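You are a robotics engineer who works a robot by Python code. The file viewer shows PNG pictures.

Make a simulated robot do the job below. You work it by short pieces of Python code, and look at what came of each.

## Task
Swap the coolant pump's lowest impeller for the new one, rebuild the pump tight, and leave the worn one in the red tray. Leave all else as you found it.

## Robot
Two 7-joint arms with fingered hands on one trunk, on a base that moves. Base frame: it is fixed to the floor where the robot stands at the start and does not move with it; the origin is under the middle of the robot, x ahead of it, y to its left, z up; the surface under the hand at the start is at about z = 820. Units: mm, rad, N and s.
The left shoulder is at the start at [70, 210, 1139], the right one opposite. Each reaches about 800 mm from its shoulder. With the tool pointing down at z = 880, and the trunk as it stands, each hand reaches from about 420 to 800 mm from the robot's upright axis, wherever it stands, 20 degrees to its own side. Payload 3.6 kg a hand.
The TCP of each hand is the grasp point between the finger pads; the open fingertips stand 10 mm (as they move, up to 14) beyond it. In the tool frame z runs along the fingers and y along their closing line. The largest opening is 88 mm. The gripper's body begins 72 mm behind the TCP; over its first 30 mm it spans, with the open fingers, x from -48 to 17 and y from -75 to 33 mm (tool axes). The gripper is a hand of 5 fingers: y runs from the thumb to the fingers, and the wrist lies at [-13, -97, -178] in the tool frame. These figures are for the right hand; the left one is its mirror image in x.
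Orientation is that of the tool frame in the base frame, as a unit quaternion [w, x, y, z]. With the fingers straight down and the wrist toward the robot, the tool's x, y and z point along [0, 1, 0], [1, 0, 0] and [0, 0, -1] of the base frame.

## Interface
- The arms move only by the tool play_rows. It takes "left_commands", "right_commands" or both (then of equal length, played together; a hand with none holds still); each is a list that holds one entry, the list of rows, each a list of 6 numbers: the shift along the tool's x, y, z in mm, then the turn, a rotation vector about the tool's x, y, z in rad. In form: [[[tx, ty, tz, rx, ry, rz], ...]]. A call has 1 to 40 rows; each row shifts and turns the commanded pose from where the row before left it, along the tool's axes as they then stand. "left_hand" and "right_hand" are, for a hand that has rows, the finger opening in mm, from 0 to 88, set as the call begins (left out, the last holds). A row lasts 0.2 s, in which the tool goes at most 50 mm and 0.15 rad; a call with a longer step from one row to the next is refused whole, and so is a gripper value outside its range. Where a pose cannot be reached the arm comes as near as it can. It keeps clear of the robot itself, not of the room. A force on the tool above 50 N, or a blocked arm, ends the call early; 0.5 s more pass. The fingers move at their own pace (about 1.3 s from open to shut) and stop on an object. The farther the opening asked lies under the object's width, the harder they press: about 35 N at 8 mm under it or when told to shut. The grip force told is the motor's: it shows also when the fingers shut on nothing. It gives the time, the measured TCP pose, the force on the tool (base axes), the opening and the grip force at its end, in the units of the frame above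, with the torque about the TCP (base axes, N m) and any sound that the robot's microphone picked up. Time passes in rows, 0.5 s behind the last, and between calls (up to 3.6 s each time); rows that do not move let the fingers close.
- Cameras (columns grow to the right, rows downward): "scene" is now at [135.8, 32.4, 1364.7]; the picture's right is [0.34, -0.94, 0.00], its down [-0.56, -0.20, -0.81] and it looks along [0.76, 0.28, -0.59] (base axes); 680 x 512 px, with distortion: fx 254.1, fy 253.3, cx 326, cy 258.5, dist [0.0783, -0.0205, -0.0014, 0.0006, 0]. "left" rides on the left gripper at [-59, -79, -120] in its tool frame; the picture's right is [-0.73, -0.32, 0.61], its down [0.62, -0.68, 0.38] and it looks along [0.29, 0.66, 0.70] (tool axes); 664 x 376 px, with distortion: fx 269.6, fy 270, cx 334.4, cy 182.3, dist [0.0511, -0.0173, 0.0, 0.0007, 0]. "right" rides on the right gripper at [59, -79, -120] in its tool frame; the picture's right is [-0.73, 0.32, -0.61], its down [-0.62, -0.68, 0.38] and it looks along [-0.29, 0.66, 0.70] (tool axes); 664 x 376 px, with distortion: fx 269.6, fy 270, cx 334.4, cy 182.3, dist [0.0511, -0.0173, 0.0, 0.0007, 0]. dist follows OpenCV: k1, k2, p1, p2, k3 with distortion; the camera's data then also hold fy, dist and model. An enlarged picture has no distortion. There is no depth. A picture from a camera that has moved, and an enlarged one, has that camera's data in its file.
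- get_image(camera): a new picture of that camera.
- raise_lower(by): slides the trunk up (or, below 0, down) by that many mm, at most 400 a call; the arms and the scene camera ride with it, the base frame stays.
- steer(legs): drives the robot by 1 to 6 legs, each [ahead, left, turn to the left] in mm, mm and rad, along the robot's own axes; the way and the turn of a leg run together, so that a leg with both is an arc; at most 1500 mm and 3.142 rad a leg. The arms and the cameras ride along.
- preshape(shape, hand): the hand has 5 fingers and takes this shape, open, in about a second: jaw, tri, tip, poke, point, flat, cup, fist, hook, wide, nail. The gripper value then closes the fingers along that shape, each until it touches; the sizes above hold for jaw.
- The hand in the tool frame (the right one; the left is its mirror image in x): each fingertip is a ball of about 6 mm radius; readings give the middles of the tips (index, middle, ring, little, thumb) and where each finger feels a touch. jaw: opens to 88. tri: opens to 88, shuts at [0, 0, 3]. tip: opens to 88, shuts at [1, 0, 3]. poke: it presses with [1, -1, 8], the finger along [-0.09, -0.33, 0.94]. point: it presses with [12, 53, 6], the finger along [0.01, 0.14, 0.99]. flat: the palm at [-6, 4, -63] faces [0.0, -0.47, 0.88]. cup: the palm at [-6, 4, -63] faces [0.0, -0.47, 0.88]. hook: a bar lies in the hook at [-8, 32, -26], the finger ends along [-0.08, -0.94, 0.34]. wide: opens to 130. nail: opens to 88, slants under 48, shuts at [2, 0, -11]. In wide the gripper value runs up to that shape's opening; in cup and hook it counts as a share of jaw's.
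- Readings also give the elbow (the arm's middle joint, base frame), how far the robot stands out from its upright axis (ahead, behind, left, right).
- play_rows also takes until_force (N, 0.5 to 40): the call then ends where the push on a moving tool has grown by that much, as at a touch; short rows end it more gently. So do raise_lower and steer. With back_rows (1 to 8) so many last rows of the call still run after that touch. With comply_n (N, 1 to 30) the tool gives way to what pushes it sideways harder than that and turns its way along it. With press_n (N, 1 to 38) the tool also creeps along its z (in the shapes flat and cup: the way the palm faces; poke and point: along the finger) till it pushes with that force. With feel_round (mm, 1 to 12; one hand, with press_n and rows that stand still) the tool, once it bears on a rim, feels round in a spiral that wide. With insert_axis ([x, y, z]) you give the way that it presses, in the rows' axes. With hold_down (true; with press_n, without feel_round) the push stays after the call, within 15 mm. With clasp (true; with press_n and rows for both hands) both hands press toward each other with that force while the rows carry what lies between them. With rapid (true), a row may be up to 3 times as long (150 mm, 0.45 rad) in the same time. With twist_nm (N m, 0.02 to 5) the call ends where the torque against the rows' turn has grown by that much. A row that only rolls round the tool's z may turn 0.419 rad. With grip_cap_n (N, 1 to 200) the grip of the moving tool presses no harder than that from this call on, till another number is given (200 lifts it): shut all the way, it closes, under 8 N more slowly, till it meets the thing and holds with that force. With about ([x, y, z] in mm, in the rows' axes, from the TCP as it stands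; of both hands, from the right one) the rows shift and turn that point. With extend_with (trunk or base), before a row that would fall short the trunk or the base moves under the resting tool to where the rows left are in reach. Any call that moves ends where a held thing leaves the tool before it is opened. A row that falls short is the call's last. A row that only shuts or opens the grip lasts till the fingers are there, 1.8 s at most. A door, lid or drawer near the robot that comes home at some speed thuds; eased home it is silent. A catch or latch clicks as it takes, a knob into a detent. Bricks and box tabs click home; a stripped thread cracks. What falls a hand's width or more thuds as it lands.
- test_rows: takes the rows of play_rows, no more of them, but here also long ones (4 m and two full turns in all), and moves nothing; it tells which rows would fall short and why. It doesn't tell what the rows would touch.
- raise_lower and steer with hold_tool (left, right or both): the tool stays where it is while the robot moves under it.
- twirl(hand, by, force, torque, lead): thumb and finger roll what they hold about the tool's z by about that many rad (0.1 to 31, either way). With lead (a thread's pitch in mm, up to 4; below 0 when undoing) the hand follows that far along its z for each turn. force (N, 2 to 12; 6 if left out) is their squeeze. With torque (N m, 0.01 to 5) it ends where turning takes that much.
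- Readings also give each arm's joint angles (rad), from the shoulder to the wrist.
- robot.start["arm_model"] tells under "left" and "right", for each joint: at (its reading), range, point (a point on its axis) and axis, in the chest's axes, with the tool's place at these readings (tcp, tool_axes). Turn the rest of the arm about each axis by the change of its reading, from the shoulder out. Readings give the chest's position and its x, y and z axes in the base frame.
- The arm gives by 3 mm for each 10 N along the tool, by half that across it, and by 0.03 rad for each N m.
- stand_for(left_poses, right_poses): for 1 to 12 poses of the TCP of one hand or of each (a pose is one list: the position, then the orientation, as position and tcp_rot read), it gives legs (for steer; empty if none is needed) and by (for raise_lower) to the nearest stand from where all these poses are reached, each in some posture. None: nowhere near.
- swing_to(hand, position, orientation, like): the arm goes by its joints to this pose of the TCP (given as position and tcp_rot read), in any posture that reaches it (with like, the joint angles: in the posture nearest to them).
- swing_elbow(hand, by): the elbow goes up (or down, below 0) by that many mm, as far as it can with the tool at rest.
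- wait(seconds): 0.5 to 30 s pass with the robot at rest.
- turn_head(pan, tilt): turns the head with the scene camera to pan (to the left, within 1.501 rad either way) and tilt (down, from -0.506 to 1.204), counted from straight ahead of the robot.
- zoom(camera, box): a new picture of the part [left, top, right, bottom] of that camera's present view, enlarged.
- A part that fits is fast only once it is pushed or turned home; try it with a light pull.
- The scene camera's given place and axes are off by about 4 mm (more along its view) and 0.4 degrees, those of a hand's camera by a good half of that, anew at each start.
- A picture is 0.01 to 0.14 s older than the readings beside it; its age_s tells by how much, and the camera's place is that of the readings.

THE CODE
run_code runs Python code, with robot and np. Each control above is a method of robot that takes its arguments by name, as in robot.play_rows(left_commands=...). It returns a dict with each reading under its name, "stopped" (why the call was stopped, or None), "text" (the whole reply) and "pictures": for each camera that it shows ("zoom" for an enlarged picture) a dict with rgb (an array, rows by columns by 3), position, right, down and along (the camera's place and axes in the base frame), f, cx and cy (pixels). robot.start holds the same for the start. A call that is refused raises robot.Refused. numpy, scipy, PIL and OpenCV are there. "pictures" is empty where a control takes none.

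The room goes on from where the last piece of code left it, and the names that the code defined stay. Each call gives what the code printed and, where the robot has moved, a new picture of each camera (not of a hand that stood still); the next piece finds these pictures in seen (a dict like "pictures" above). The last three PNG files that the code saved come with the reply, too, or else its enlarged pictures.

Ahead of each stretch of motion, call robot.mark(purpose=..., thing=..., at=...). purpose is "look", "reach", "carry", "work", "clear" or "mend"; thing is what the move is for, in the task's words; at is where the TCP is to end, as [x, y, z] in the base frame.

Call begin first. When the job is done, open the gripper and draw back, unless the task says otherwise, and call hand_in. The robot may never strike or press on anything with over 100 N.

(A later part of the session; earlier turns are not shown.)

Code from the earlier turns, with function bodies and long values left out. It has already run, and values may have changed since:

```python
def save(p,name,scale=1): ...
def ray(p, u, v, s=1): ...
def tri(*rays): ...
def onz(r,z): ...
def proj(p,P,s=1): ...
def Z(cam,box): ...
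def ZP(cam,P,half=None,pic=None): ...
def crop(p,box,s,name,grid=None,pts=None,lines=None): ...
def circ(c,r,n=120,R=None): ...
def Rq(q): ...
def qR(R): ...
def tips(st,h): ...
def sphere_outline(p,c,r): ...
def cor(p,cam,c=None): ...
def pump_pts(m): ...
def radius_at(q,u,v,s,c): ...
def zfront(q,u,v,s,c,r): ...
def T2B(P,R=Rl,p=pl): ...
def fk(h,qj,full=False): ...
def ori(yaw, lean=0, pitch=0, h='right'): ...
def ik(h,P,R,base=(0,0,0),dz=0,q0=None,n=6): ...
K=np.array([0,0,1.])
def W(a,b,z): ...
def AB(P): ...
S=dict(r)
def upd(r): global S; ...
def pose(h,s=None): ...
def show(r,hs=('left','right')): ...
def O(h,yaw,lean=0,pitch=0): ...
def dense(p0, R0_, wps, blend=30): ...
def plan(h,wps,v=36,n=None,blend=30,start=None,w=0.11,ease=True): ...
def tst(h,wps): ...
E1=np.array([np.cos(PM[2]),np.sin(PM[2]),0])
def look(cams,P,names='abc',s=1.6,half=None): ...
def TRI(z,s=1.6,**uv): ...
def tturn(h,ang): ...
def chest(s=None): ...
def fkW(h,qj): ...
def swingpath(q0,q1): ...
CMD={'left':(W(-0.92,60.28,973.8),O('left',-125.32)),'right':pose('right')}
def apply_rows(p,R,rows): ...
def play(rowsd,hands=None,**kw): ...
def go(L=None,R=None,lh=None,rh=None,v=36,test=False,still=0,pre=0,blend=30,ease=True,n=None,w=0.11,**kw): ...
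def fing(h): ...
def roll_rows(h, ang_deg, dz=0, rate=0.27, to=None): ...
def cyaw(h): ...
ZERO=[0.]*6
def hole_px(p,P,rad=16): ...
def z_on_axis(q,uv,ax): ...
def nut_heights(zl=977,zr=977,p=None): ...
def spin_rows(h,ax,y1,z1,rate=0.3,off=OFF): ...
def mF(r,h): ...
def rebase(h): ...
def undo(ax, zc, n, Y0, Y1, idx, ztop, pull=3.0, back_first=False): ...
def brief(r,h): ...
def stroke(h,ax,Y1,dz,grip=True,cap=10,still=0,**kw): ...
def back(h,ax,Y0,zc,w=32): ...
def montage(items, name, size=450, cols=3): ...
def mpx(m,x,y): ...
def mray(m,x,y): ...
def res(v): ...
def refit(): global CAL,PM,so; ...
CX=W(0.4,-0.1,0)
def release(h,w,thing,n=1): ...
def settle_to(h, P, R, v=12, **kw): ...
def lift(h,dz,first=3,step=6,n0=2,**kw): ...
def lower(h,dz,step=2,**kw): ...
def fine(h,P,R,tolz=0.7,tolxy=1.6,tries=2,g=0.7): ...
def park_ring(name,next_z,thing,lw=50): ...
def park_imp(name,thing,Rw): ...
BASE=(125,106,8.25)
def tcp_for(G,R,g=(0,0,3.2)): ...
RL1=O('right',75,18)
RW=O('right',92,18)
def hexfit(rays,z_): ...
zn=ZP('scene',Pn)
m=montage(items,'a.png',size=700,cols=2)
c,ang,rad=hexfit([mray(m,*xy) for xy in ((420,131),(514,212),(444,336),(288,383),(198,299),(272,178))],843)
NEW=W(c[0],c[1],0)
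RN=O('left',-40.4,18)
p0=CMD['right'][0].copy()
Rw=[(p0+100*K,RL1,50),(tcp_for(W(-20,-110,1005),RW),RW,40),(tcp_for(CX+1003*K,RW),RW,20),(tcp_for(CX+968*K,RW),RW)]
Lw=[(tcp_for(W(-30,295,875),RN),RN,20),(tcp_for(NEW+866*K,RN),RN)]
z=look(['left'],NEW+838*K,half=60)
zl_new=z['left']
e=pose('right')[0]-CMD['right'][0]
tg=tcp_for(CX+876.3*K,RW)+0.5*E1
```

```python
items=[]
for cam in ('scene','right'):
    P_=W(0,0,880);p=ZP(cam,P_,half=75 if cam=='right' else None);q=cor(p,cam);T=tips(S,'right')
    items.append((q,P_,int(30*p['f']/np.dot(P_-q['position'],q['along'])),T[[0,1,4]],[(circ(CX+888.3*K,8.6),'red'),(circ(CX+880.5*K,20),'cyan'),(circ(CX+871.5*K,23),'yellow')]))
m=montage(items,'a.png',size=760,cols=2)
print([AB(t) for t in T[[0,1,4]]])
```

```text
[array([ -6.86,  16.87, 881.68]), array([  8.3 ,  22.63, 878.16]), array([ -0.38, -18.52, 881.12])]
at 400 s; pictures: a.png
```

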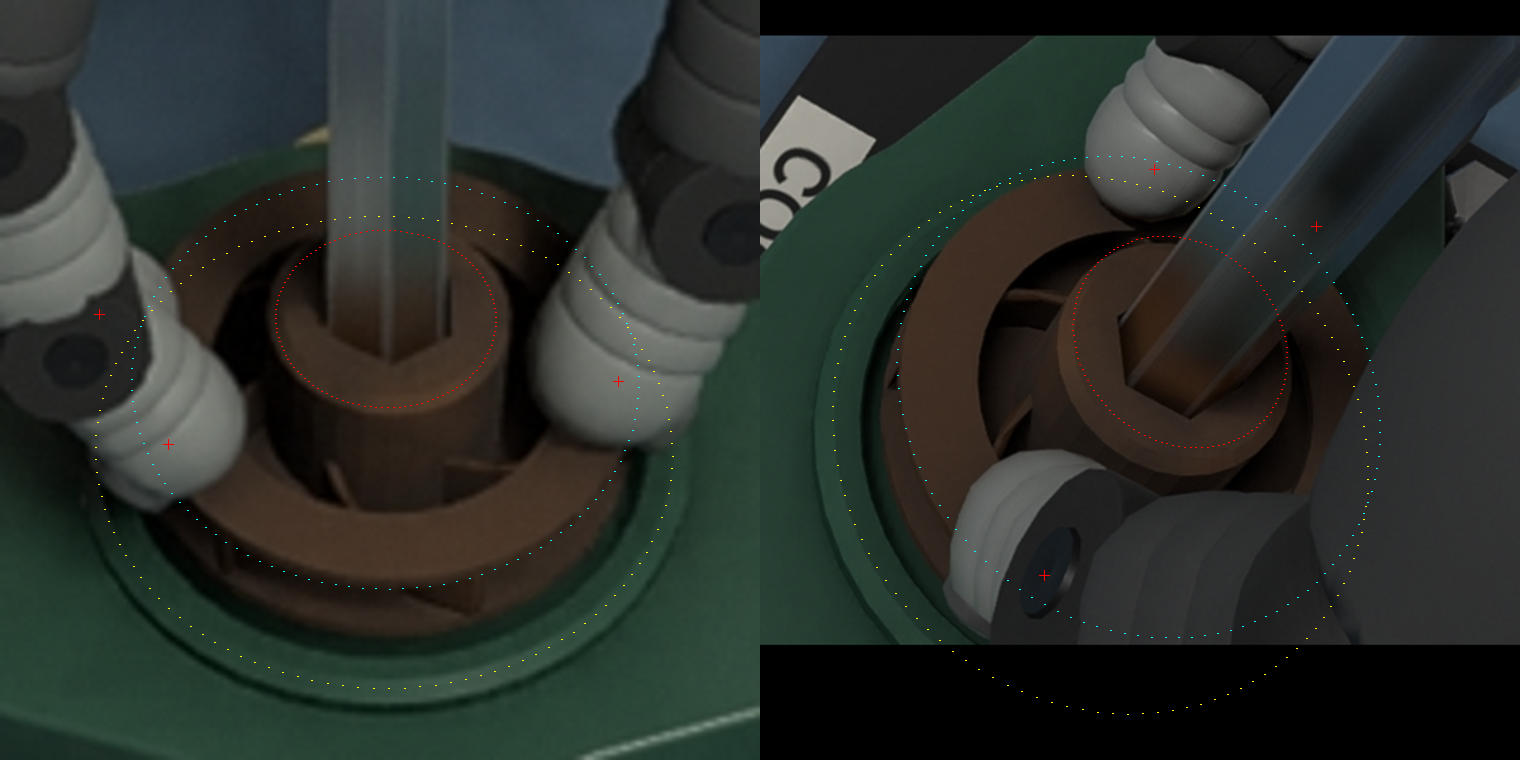

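```python
robot.mark(purpose='mend',thing='worn impeller',at=tcp_for(CX+885.3*K,RW).tolist())
CMD['right']=(pose('right')[0],RW)
r=go(R=[(tcp_for(CX+990*K,RW)+0.5*E1,RW)],rh=46,pre=2,v=26)
upd(robot.preshape(shape='tip',hand='right'))
RW2=O('right',92,18,2)
e=pose('right')[0]-CMD['right'][0]
r=go(R=[(tcp_for(CX+905*K,RW2)-0.5*e,RW2)],rh=32,pre=3,v=18);fing('right')
save(ZP('scene',W(0,0,915)),'b.png',1.6);save(ZP('right',W(0,0,905),half=110),'c.png',1.6)
```

```text
t402.9 right ab [  0.88   0.13 991.6 ] yaw 92.1 err [-1.    0.19 -1.44] [ 0.3 -0.1  0.1] F [ 0.1 -0.3  0.2] T [0.0, 0.0, 0.0] w 47.8 gf 0.0 
t407.4 right ab [  1.64  -0.9  908.3 ] yaw 92.1 err [-0.3  -0.62 -0.61] [ 0.  -0.1  0.1] F [-0.4  0.4 -0.3] T [0.0, 0.0, 0.02] w 31.1 gf 0.1 
  tips [[0.8, 21.6, 3.6], [-7.1, -3.0, -38.4], [-20.8, -6.0, -47.1], [-30.6, -7.3, -52.7], [-0.3, -23.2, 3.5]] touch None
at 407 s; pictures: scene, right, b.png, c.png
```

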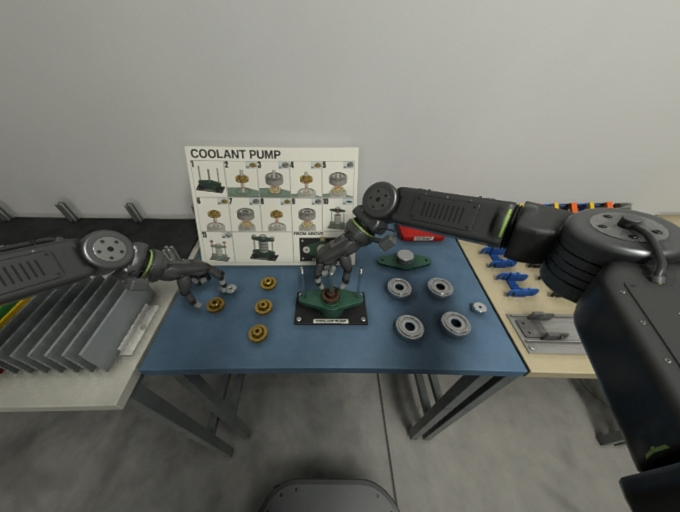

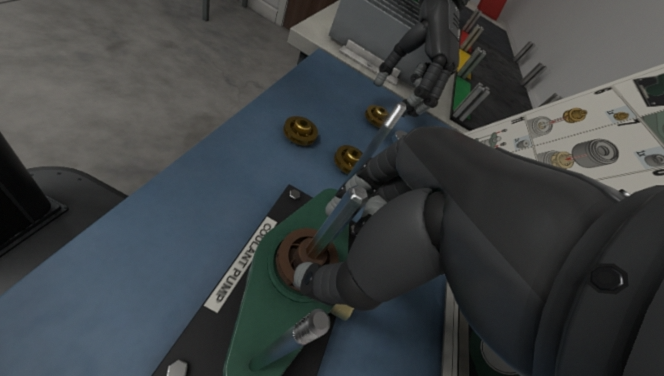

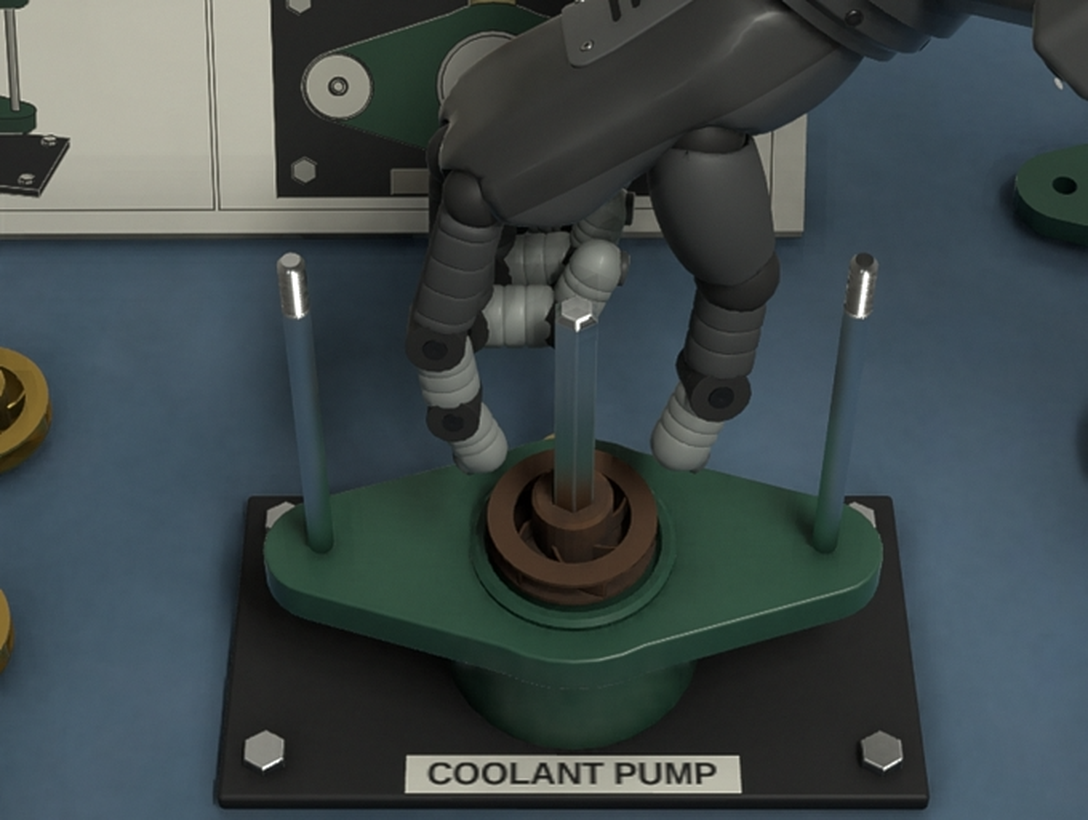

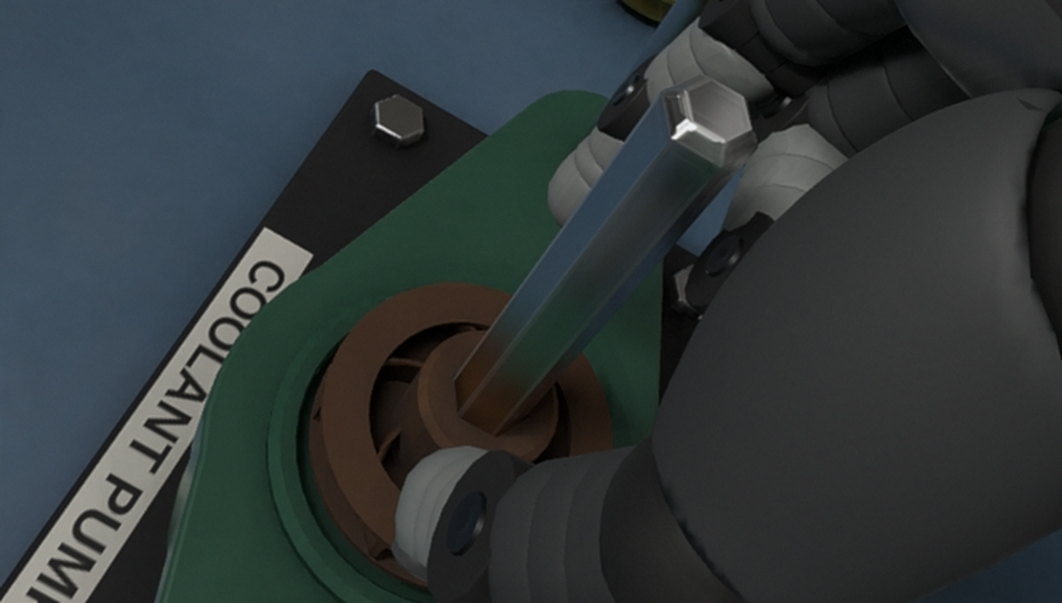

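```python
e=pose('right')[0]-CMD['right'][0]
tg=tcp_for(CX+884.8*K,RW2)
r=go(R=[(tg-0.9*e,RW2)],n=6,ease=False,until_force=3)
fine('right',tg,RW2,tolz=0.6,tolxy=1.3,tries=2)
r=play({'right':[ZERO]*6},{'right':0},grip_cap_n=10);fing('right')
print([AB(t) for t in tips(S,'right')[[0,4]]])
robot.mark(purpose='carry',thing='worn impeller',at=W(290,-280,845).tolist())
r=lift('right',10,first=1.5,n0=2,step=1.8,until_force=6,comply_n=1.5);fing('right')
save(ZP('scene',W(0,0,905)),'b.png',1.6);save(ZP('right',W(0,0,895),half=90),'c.png',1.6)
```

```text
t409.1 right ab [  0.76   1.36 889.1 ] yaw 92.3 err [-0.9   0.97  0.71] [ 0.1 -0.3  0.2] F [-0.1  0.2  0.7] T [0.01, 0.01, 0.0] w 31.1 gf 0.1 
t409.6 right ab [  1.14  -1.53 886.9 ] yaw 92.2 err [-0.96 -0.85 -0.61] [-0.1 -0.3  0.1] F [ 0.2 -0.3  0.3] T [-0.01, 0.01, 0.0] w 31.1 gf 0.0 
t410.0 right ab [  1.6   -0.49 886.8 ] yaw 92.2 err [-0.68 -0.76 -1.37] [-0.1 -0.3  0.1] F [ 0.  -0.6  0.8] T [0.04, 0.01, 0.01] w 31.1 gf 0.0 
t411.5 right ab [  1.46  -0.06 887.3 ] yaw 92.2 err [-0.82 -0.33 -0.87] [ 0.1 -0.1  0.2] F [-0.5  0.5  0.5] T [0.03, 0.0, 0.03] w 21.6 gf 5.2 
  tips [[-0.1, 17.7, 4.4], [-7.2, -2.7, -45.6], [-20.8, -6.3, -51.1], [-30.1, -7.0, -57.1], [1.0, -18.9, 2.7]] touch [[-4.9, 18.6, 10.2], None, None, None, [-2.6, -20.5, 8.8]]
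[array([ -0.49,  17.71, 883.71]), array([  0.42, -18.92, 884.37])]
t413.3 right ab [  0.95  -0.09 896.9 ] yaw 92.0 err [0. 0. 0.] [0. 0. 0.] F [ 0.7  1.3 -0.7] T [0.01, 0.0, 0.02] w 21.7 gf 7.4 
  tips [[-0.1, 17.7, 4.4], [-6.2, -2.5, -47.0], [-20.3, -5.9, -53.6], [-30.8, -6.6, -57.0], [1.0, -18.9, 2.7]] touch [[-5.2, 18.6, 9.8], None, None, None, [-1.3, -20.0, 9.0]]
at 413 s; pictures: scene, right, b.png, c.png
```

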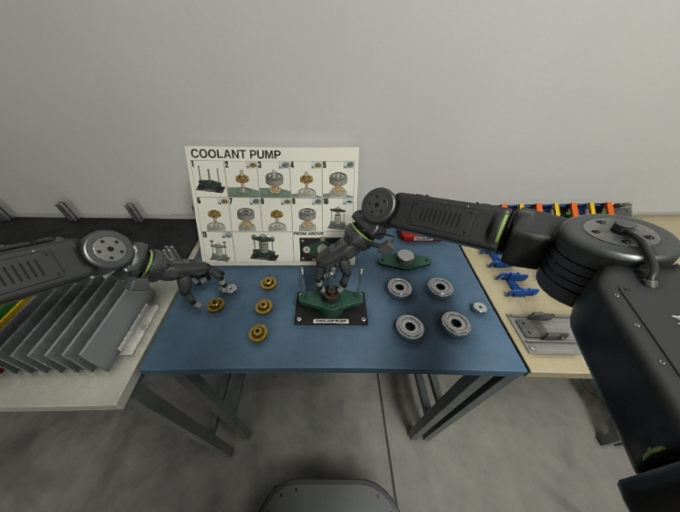

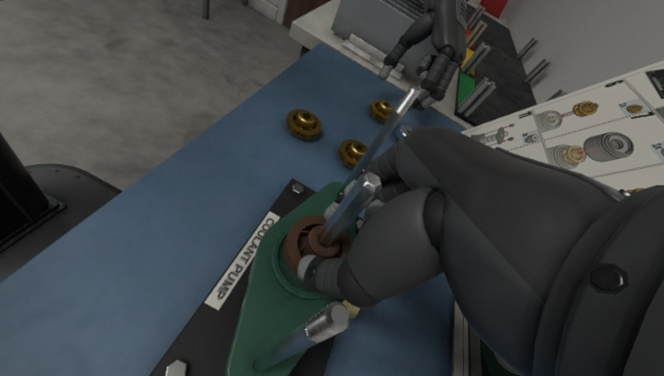

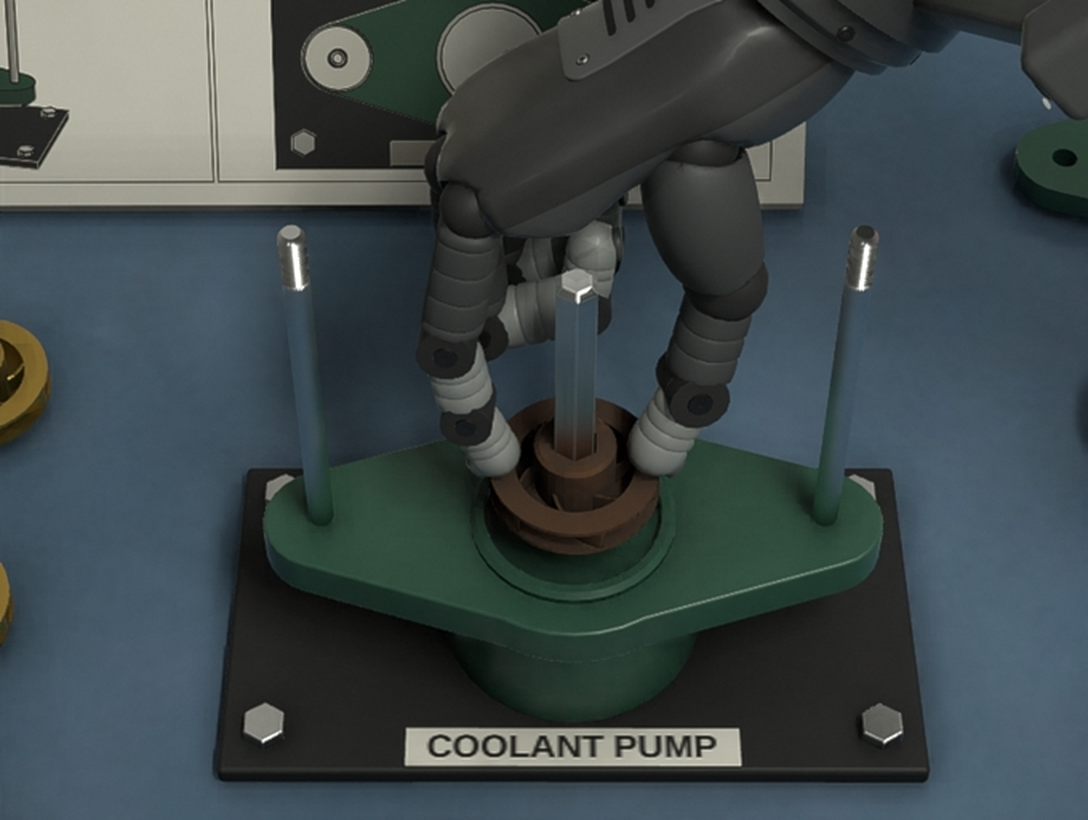

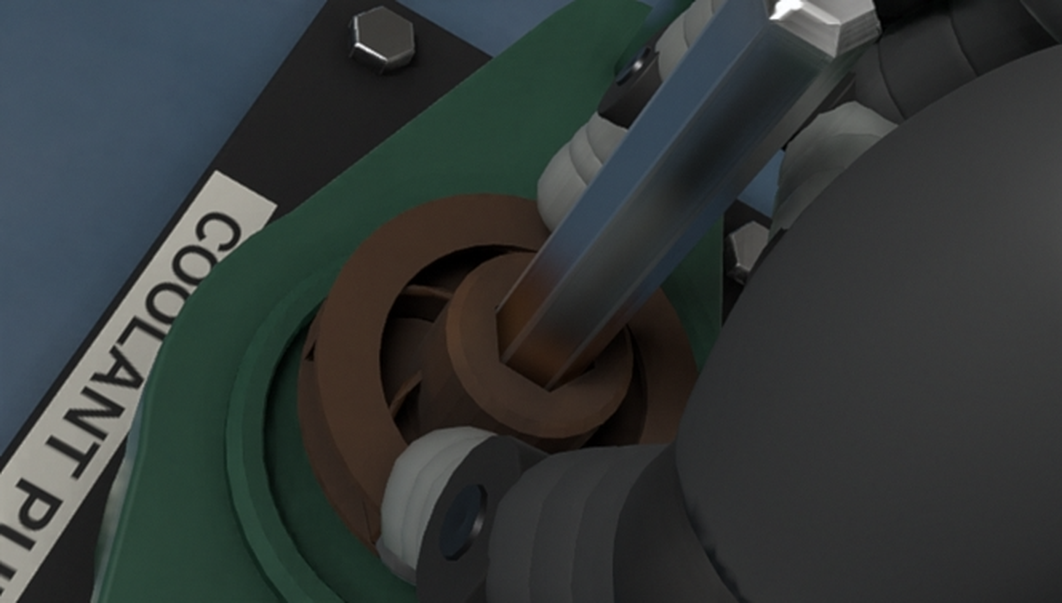

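```python
robot.mark(purpose='mend',thing='worn impeller',at=tcp_for(CX+885.5*K,RW2).tolist())
CMD['right']=(pose('right')[0],RW2)
r=lower('right',8,step=2,until_force=3,comply_n=1.5)
r=play({'right':[ZERO]},{'right':28});CMD['right']=(pose('right')[0],RW2)
tg=tcp_for(CX+889*K,RW2)
r=go(R=[(tg,RW2)],n=1)
r=play({'right':[ZERO]},{'right':20});fing('right')
r=lower('right',6,step=1,until_force=1.5);fing('right')
print([AB(t) for t in tips(S,'right')[[0,4]]])
save(ZP('scene',W(0,0,905)),'b.png',1.6);save(ZP('right',W(0,0,885),half=70),'c.png',1.6)
```

```text
t414.5 right ab [  1.59   0.12 890.6 ] yaw 92.3 err [0. 0. 0.] [0. 0. 0.] F [-0.7  1.  -1.5] T [-0.01, -0.03, -0.01] w 22.3 gf 4.6 
t415.6 right ab [  1.66  -0.09 890.7 ] yaw 92.2 err [ 0.07 -0.21  0.1 ] [-0.1  0.1 -0.1] F [-0.2  0.3 -0.2] T [0.0, 0.0, 0.01] w 29.9 gf 0.1 
t416.2 right ab [  0.91  -0.38 891.6 ] yaw 92.2 err [-0.48 -0.21 -0.44] [-0.1 -0.2  0.1] F [-0.4  0.8  0. ] T [0.0, 0.01, 0.01] w 29.9 gf 0.1 
t417.6 right ab [  1.01  -0.4  891.6 ] yaw 92.2 err [-0.38 -0.23 -0.44] [-0.1 -0.2  0.1] F [ 0.1 -0.2  0.2] T [0.0, -0.02, -0.01] w 18.3 gf 0.1 
  tips [[0.5, 15.6, 4.0], [-7.1, -2.9, -39.9], [-21.3, -6.0, -45.9], [-30.7, -6.9, -51.9], [0.1, -17.3, 2.4]] touch None
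t419.1 right ab [  0.47   0.09 889.1 ] yaw 92.2 err [0. 0. 0.] [0. 0. 0.] F [-0.7  0.2  0.7] T [0.0, 0.0, 0.0] w 21.9 gf 0.0 ["stopped in row 5 (right hand): the force on the tool changed by as much as was asked; the commanded pose now lies on the row's line, as far along as t"]
  tips [[0.2, 15.9, 3.1], [-7.1, -2.9, -39.9], [-21.3, -6.0, -45.9], [-30.7, -6.9, -51.9], [-0.2, -16.1, 3.0]] touch [None, None, None, None, [-4.5, -18.2, 10.5]]
[array([ -1.27,  16.02, 886.74]), array([  0.34, -15.92, 885.65])]
at 419 s; pictures: scene, right, b.png, c.png
```

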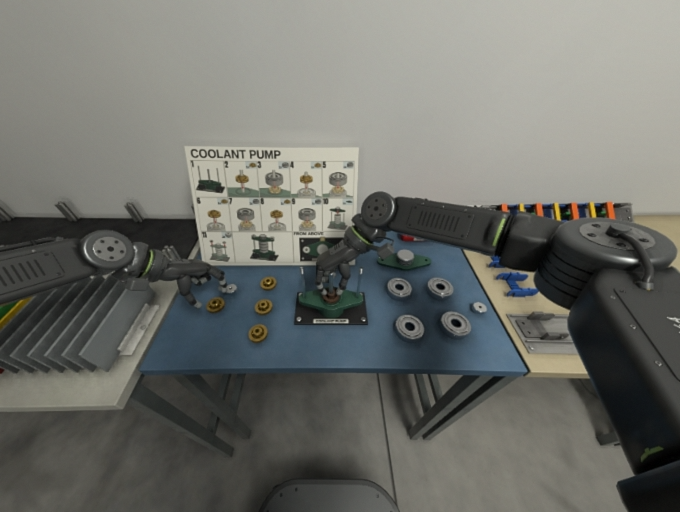

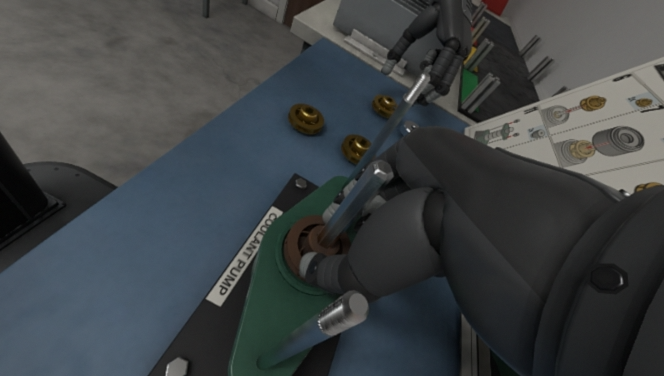

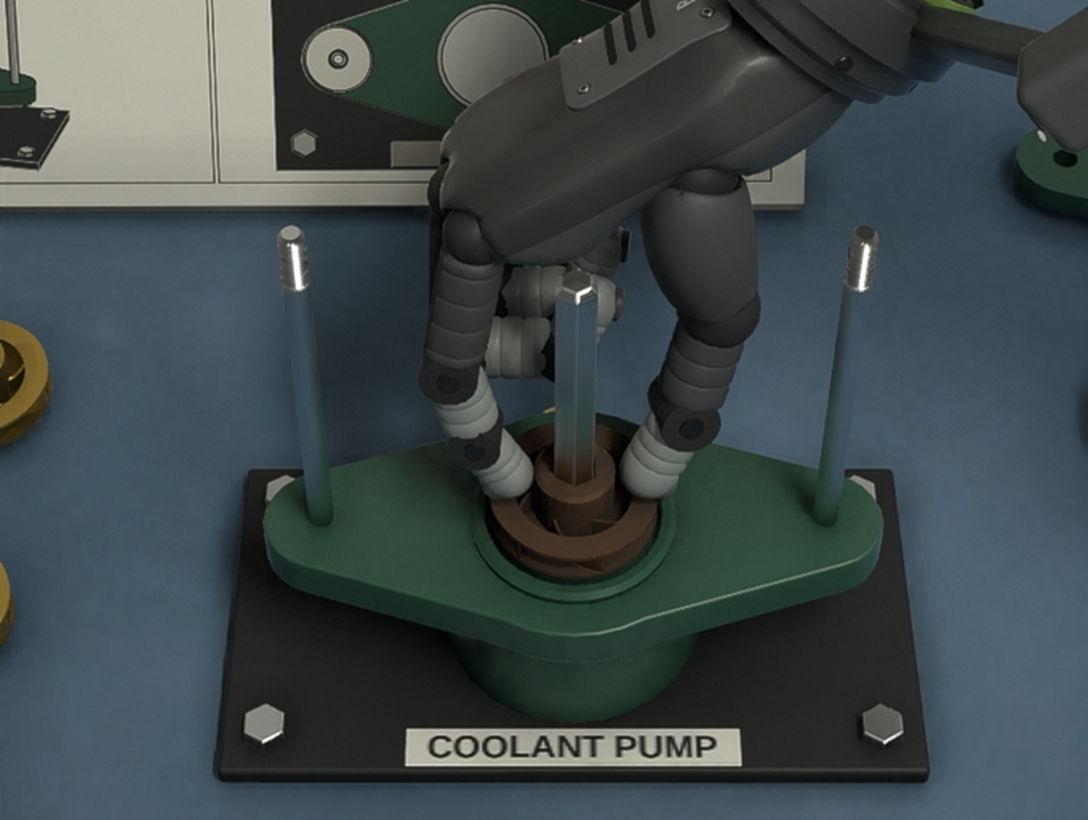

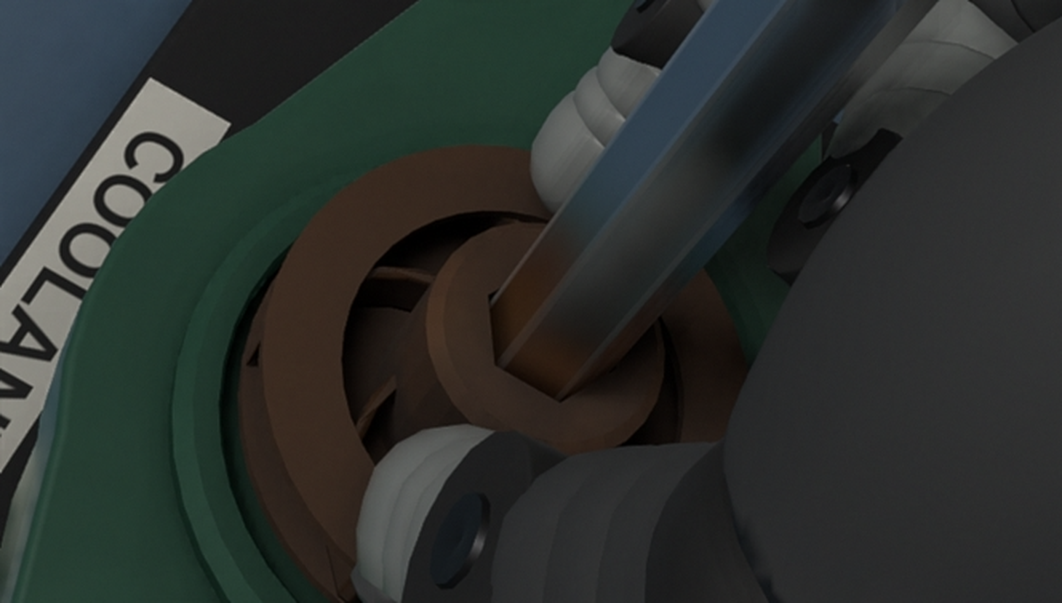

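```python
CMD['right']=(pose('right')[0],RW2)
r=go(R=[(pose('right')[0]+0.6*E1-0.5*K,RW2)],n=1,still=5,rh=0,grip_cap_n=9);fing('right')
print([AB(t) for t in tips(S,'right')[[0,4]]])
robot.mark(purpose='carry',thing='worn impeller',at=W(290,-280,845).tolist())
r=lift('right',10,first=1.5,n0=2,step=1.8,until_force=5,comply_n=1.5);fing('right')
save(ZP('scene',W(0,0,905)),'b.png',1.6);save(ZP('right',W(0,0,895),half=70),'c.png',1.6)
```

```text
t421.0 right ab [  0.32  -0.3  889.3 ] yaw 92.2 err [-0.76 -0.38  0.7 ] [ 0.3 -0.2  0.2] F [-0.9  0.   3.5] T [0.03, 0.0, -0.01] w 13.1 gf 6.4 
  tips [[-0.1, 13.7, 3.6], [-7.2, -3.0, -46.5], [-21.2, -4.4, -51.6], [-30.0, -6.1, -56.8], [-0.6, -11.6, 3.1]] touch [[-0.9, 9.8, 4.8], None, None, None, [-0.9, -7.5, 4.7]]
[array([ -1.22,  13.48, 886.38]), array([  0.39, -11.77, 885.71])]
t422.5 right ab [  0.78  -1.27 897.1 ] yaw 92.1 err [0. 0. 0.] [0. 0. 0.] F [ 0.4 -1.5 -4.5] T [0.0, -0.01, -0.01] w 9.2 gf 8.5 
  tips [[0.9, 8.0, 2.3], [-7.0, -2.1, -48.0], [-20.8, -4.1, -54.3], [-30.4, -5.2, -59.0], [1.1, -8.0, 2.1]] touch [[0.4, 5.5, 1.7], None, None, None, [-0.2, -4.1, 1.9]]
at 423 s; pictures: scene, right, b.png, c.png
```

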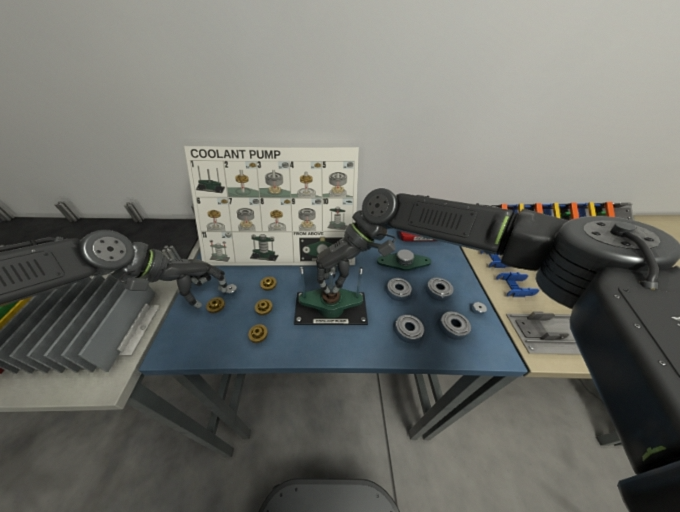

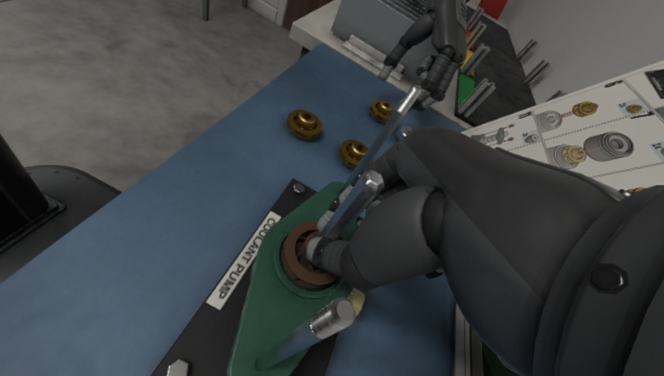

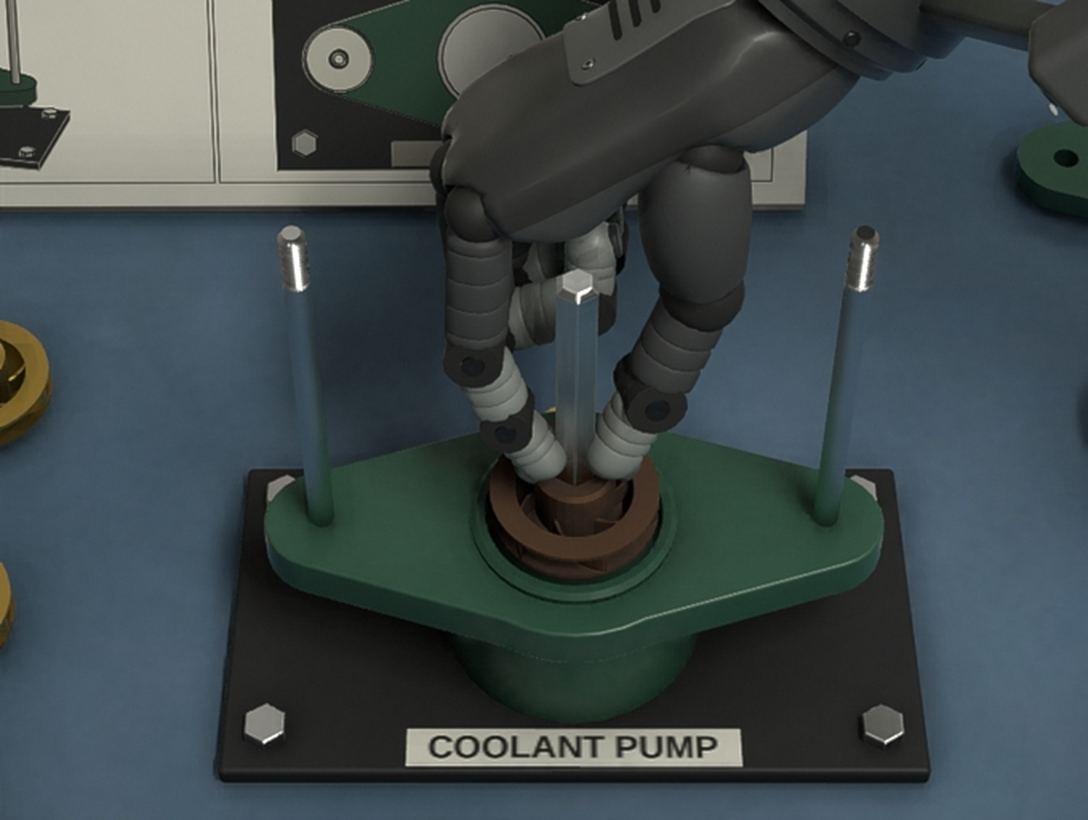

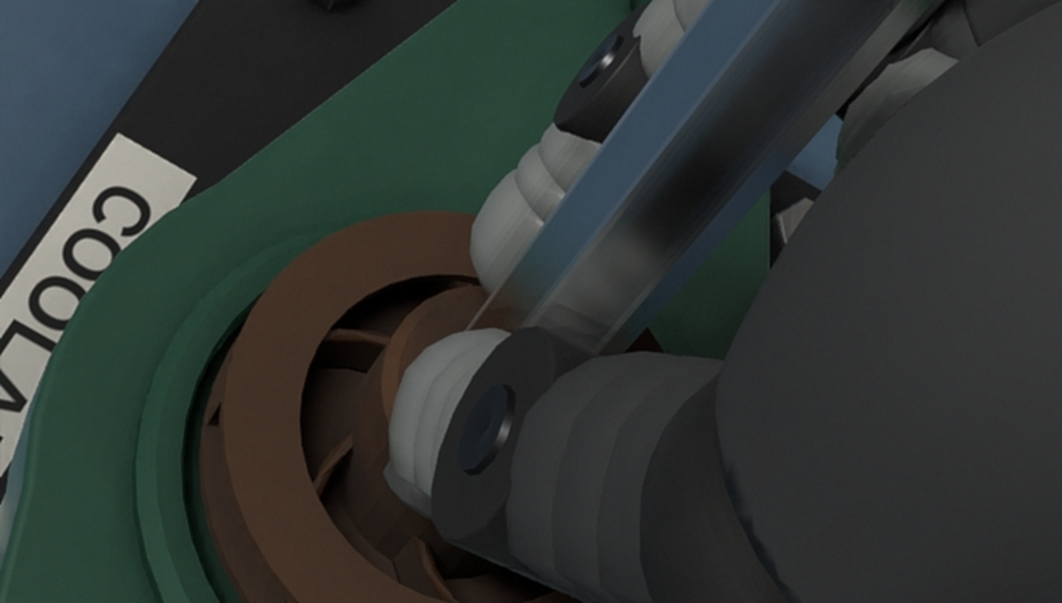

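```python
robot.mark(purpose='mend',thing='worn impeller',at=W(-0.3,0,884.6).tolist())
RW3=O('right',92,18,1)
r=play({'right':[ZERO]},{'right':34});CMD['right']=(pose('right')[0],RW2)
tg=W(-0.3,0,884.6)
r=go(R=[(tg,RW3)],n=5,ease=False,until_force=3)
fine('right',tg,RW3,tolz=0.6,tolxy=1.3,tries=2,g=0.6)
r=play({'right':[ZERO]*7},{'right':0},grip_cap_n=10);fing('right')
def touchW(h):
    p,R=pose(h);return [None if t is None else AB(p+R@np.array(t)) for t in (S.get(h+'_touch') or [])]
print([AB(t) for t in tips(S,'right')[[0,4]]],touchW('right'))
robot.mark(purpose='carry',thing='worn impeller',at=W(290,-280,845).tolist())
r=lift('right',12,first=1.5,n0=2,step=1.8,until_force=5,comply_n=1.5);fing('right');print(touchW('right'))
save(ZP('scene',W(0,0,905)),'b.png',1.6);save(ZP('right',W(0,0,895),half=70),'c.png',1.6)
```

```text
t424.6 right ab [  0.87  -1.29 897.6 ] yaw 92.1 err [ 0.1  -0.01  0.5 ] [ 0.1  0.  -0. ] F [-0.5  0.1 -0.7] T [0.0, 0.0, -0.02] w 33.6 gf 0.0 
t425.9 right ab [  0.73   0.45 884.6 ] yaw 92.1 err [1.03 0.45 0.  ] [ 0.5 -0.4  0.1] F [-0.3  0.2  0.5] T [-0.05, -0.02, -0.01] w 33.8 gf 0.1 
t428.1 right ab [  0.04   0.55 886.2 ] yaw 92.3 err [0.34 0.55 1.6 ] [ 0.3 -0.5  0.2] F [ 0.2 -1.5  3. ] T [-0.04, -0.02, -0.02] w 24.9 gf 10.0 
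  tips [[0.0, 19.3, 2.8], [-6.7, -3.2, -47.8], [-20.8, -5.7, -53.1], [-29.8, -6.0, -58.3], [1.3, -20.0, 3.0]] touch [[-4.0, 20.2, 9.1], None, None, None, [-1.6, -20.2, 9.1]]
[array([ -1.56,  19.86, 883.93]), array([ -1.31, -19.46, 883.31])] [array([  0.32,  20.98, 876.74]), None, None, None, array([ -0.38, -19.48, 876.62])]
t429.9 right ab [ -0.68   1.17 897.6 ] yaw 92.3 err [0. 0. 0.] [0. 0. 0.] F [ 0.4 -0.6 -1.3] T [0.01, 0.02, 0.01] w 24.1 gf 4.7 
  tips [[0.0, 19.3, 2.8], [-7.6, -1.5, -48.3], [-20.8, -4.8, -54.3], [-31.0, -4.8, -58.8], [-0.6, -18.9, 2.3]] touch [[-3.2, 19.1, 8.7], None, None, None, [-2.6, -19.9, 9.6]]
[array([ -1.  ,  20.46, 888.74]), None, None, None, array([ -0.3 , -18.52, 887.25])]
at 430 s; pictures: scene, right, b.png, c.png
```

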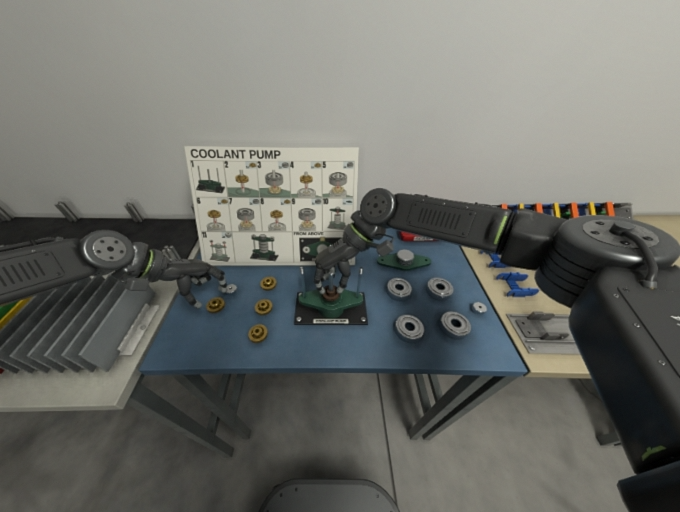

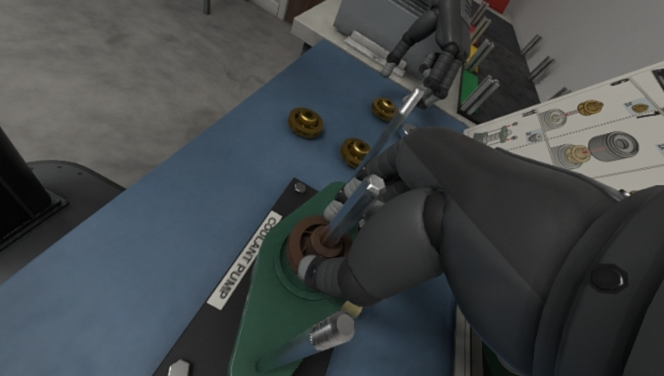

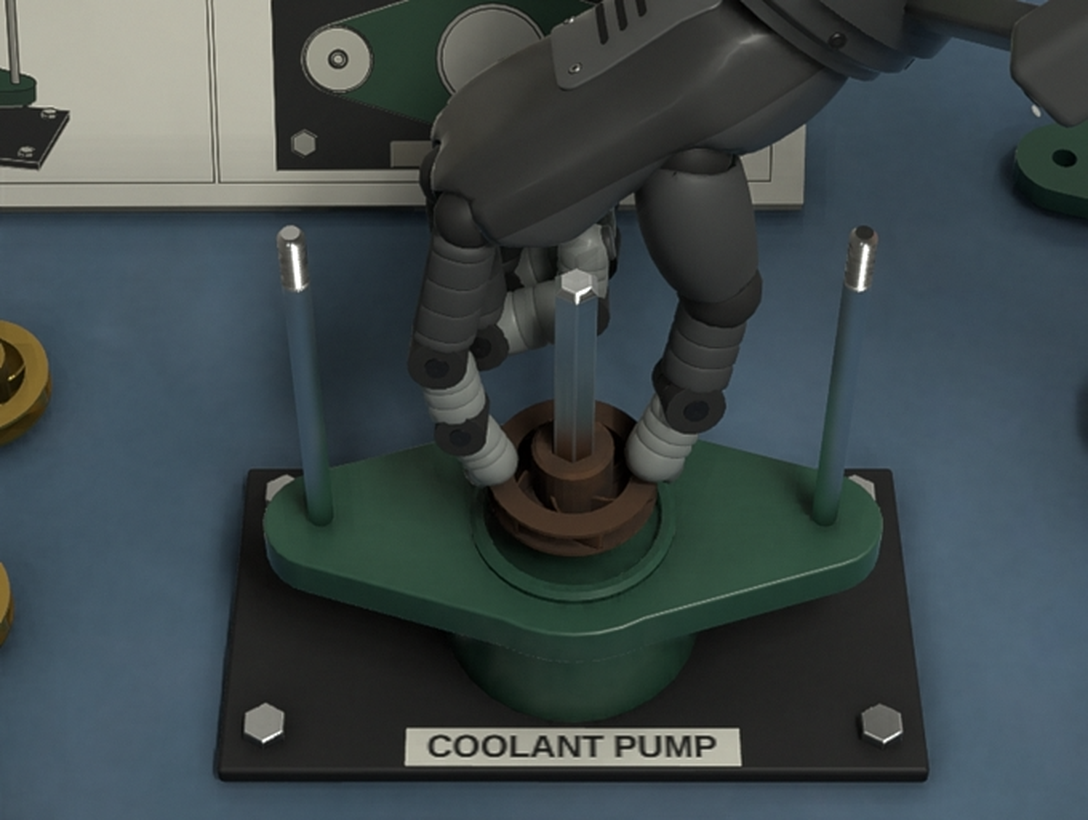

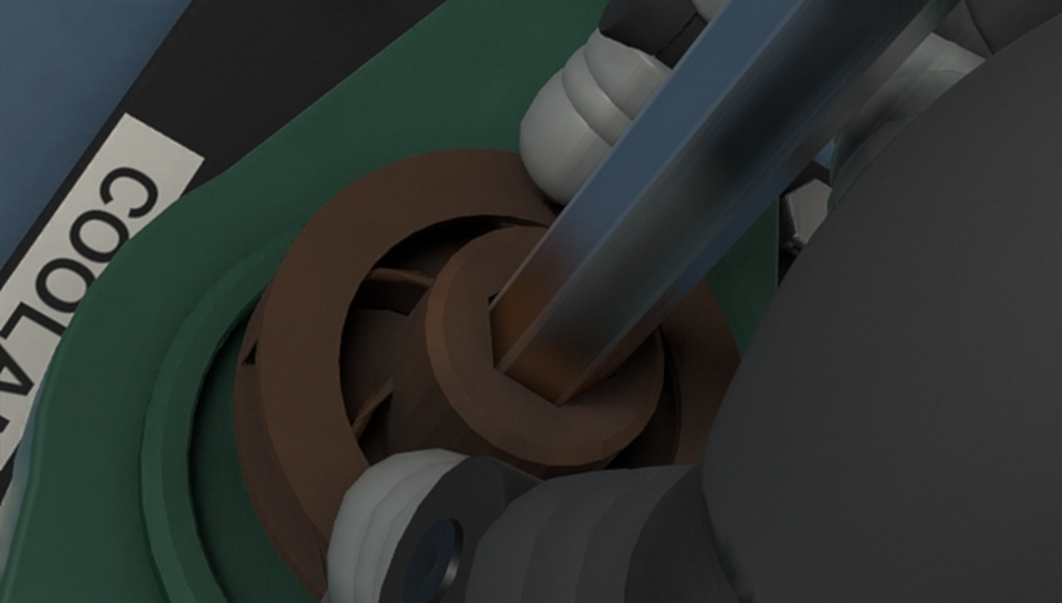

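```python
import inspect
print(AB(pose('right')[0]),AB(CMD['right'][0]),S['right_opening'] if 'right_opening' in S else S.keys())
out=look(['scene','right','left'],W(0,0,895))
p=robot.get_image(camera='scene')['pictures']['scene'];save(p,'c.png',1.6)
```

```text
[ -0.68   1.17 897.6 ] [ -0.68   1.17 897.6 ] dict_keys(['stopped', 'text', 'time', 'left_position', 'left_tcp_rot', 'left_force', 'left_torque', 'left_grip_width', 'left_finger_force', 'left_shape', 'left_fingertips', 'left_joint angles', 'left_elbow', 'right_position', 'right_tcp_rot', 'right_force', 'right_torque', 'right_grip_width', 'right_finger_force', 'right_shape', 'right_fingertips', 'right_touch', 'right_joint angles', 'right_elbow', "right joints allow a turn about the tool's z of", 'trunk travel left (down, up)', 'robot x, y, heading', 'stands out', 'chest position', 'chest axes', 'head pan, tilt', 'pictures'])
at 430 s; pictures: a.png, b.png, c.png
```

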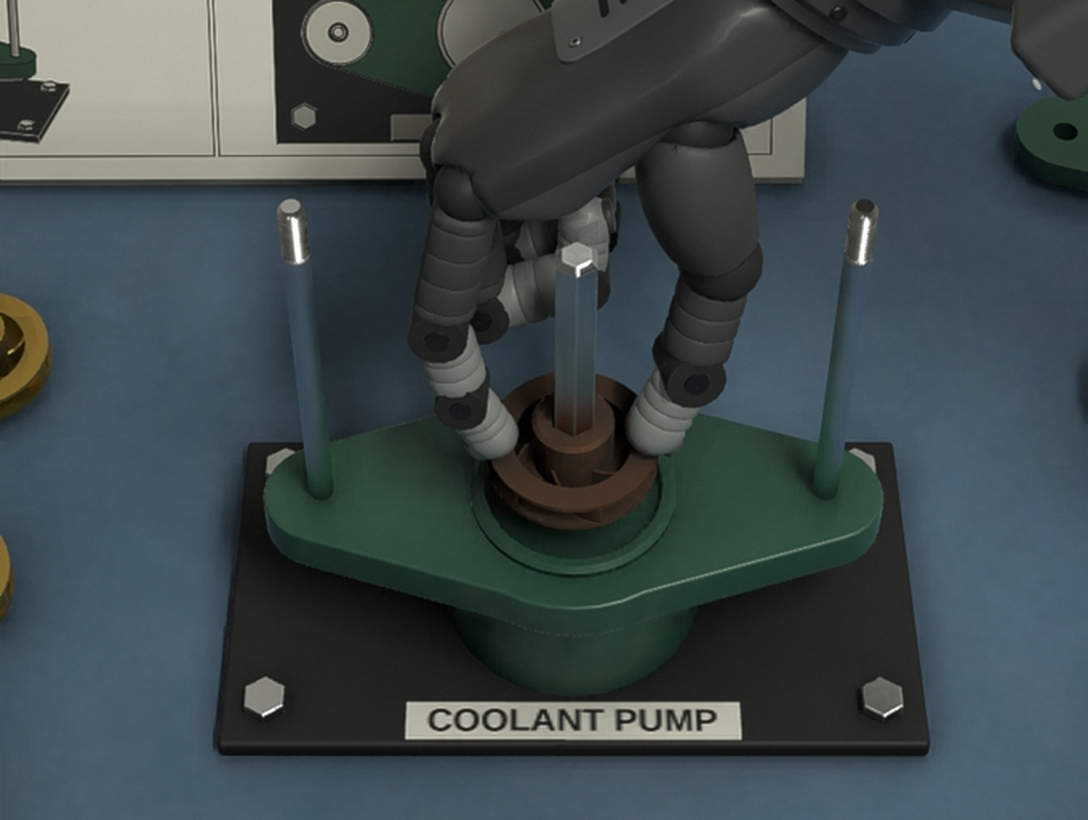

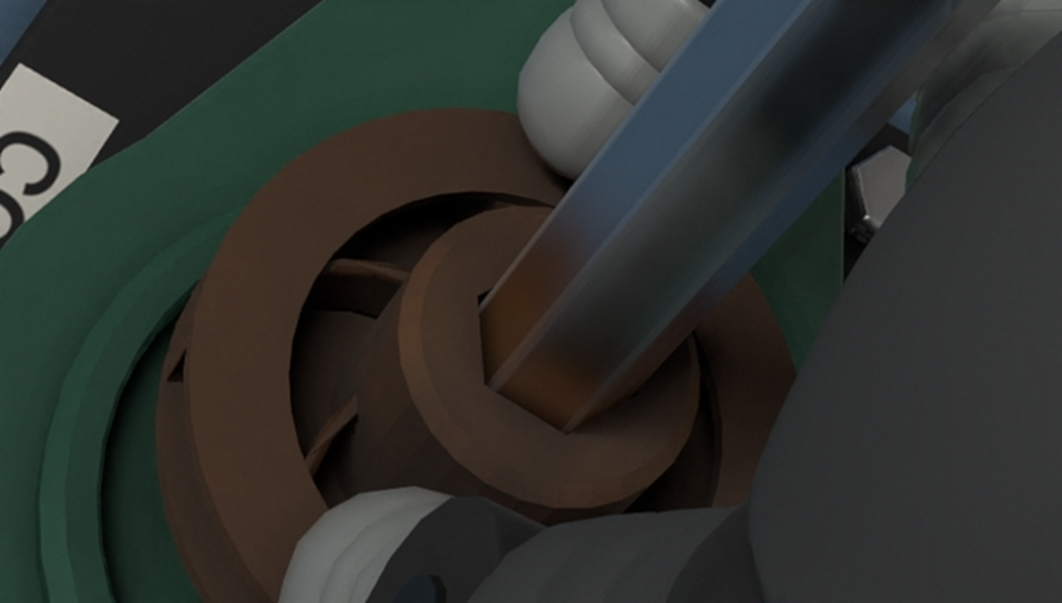

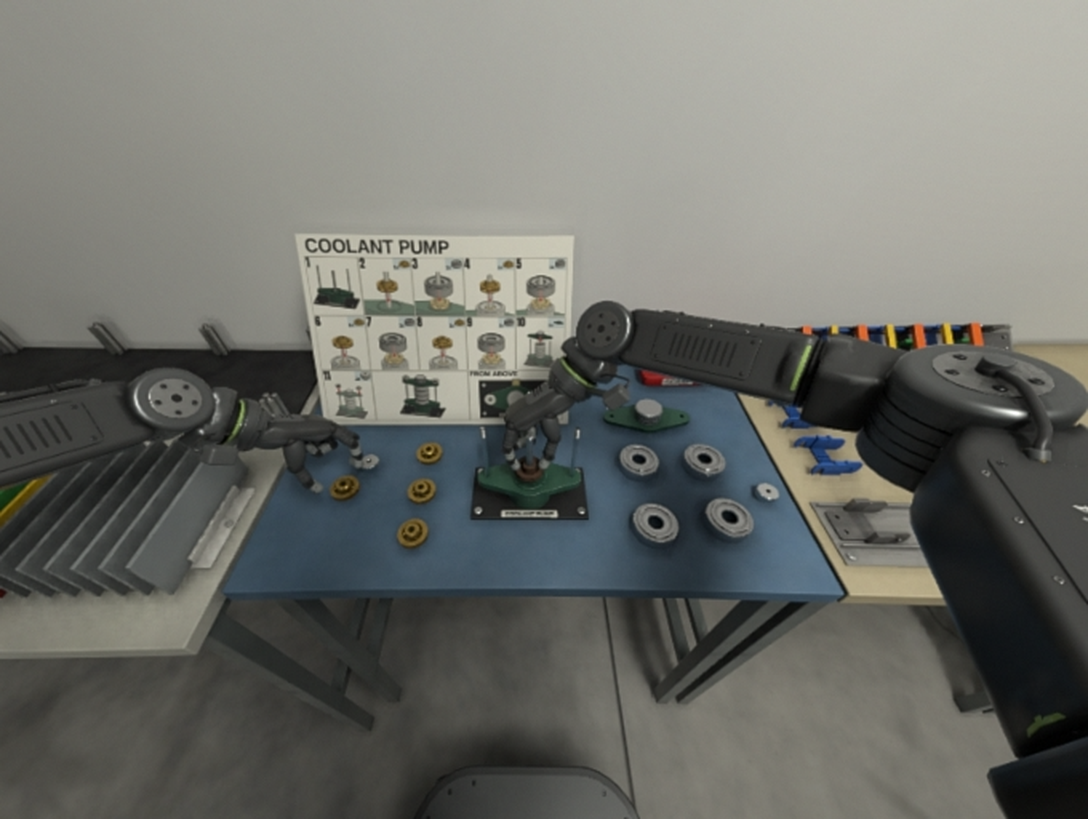

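```python
robot.mark(purpose='carry',thing='worn impeller',at=(CMD['right'][0]+62*K).tolist())
r=lift('right',62,first=2,step=4,n0=1,comply_n=1.5)
print(r['text'][:900]);fing('right');print(touchW('right'))
out=look(['scene','right'],W(0,0,945))
```

```text
t431.1 right ab [  0.62   0.37 904.  ] yaw 92.3 err [0. 0. 0.] [0. 0. 0.] F [-0.3 -0.5 -0.1] T [0.01, 0.0, 0.0] w 13.1 gf 7.6 ['stopped in row 4 (right hand): the held thing left the tool; the commanded pose is now the measured one']
time: 431.1
left_position: [562.5, 445.1, 866.6]
left_tcp_rot: [0.075, 0.864, 0.478, -0.136]
left_force: [-0.6, 1.1, 0.0]
left_torque: [-0.04, -0.02, 0.04]
left_grip_width: 45.6
left_finger_force: 0.0
left_shape: tri
left_fingertips: [[-7.1, 29.1, 3.6], [6.8, 29.5, 2.8], [20.4, -6.3, -45.8], [29.8, -6.5, -51.6], [0.6, -29.1, 2.3]]
left_joint angles: [1.691, 1.223, -2.049, 1.733, 2.162, -0.679, -0.476]
left_elbow: [248.4, 616.4, 1139.0]
right_position: [597.1, 172.9, 904.0]
right_tcp_rot: [-0.153, -0.094, 0.984, -0.004]
right_force: [-0.2, -0.5, -0.1]
right_torque: [0.01, 0.0, 0.0]
right_grip_width: 13.1
right_finger_force: 7.6
right_shape: tip
right_fingertips: [[1.3, 10.8, 3.7], [-6.8, -2.7, -39.6], [-21.4, -5.3, -47.0], [-30.0, -7.0, -52.7], [-0.5, -14.5, 1.5]]
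right_joint angles: [1.496, 0.456, -1.676, 1.405, 2.217, -1.103, -0.777]
right_elbow: [520.1, -159.5, 1111.6]
right joints all
  tips [[1.3, 10.8, 3.7], [-6.8, -2.7, -39.6], [-21.4, -5.3, -47.0], [-30.0, -7.0, -52.7], [-0.5, -14.5, 1.5]] touch None
[]
at 431 s; pictures: scene, right, a.png, b.png
```

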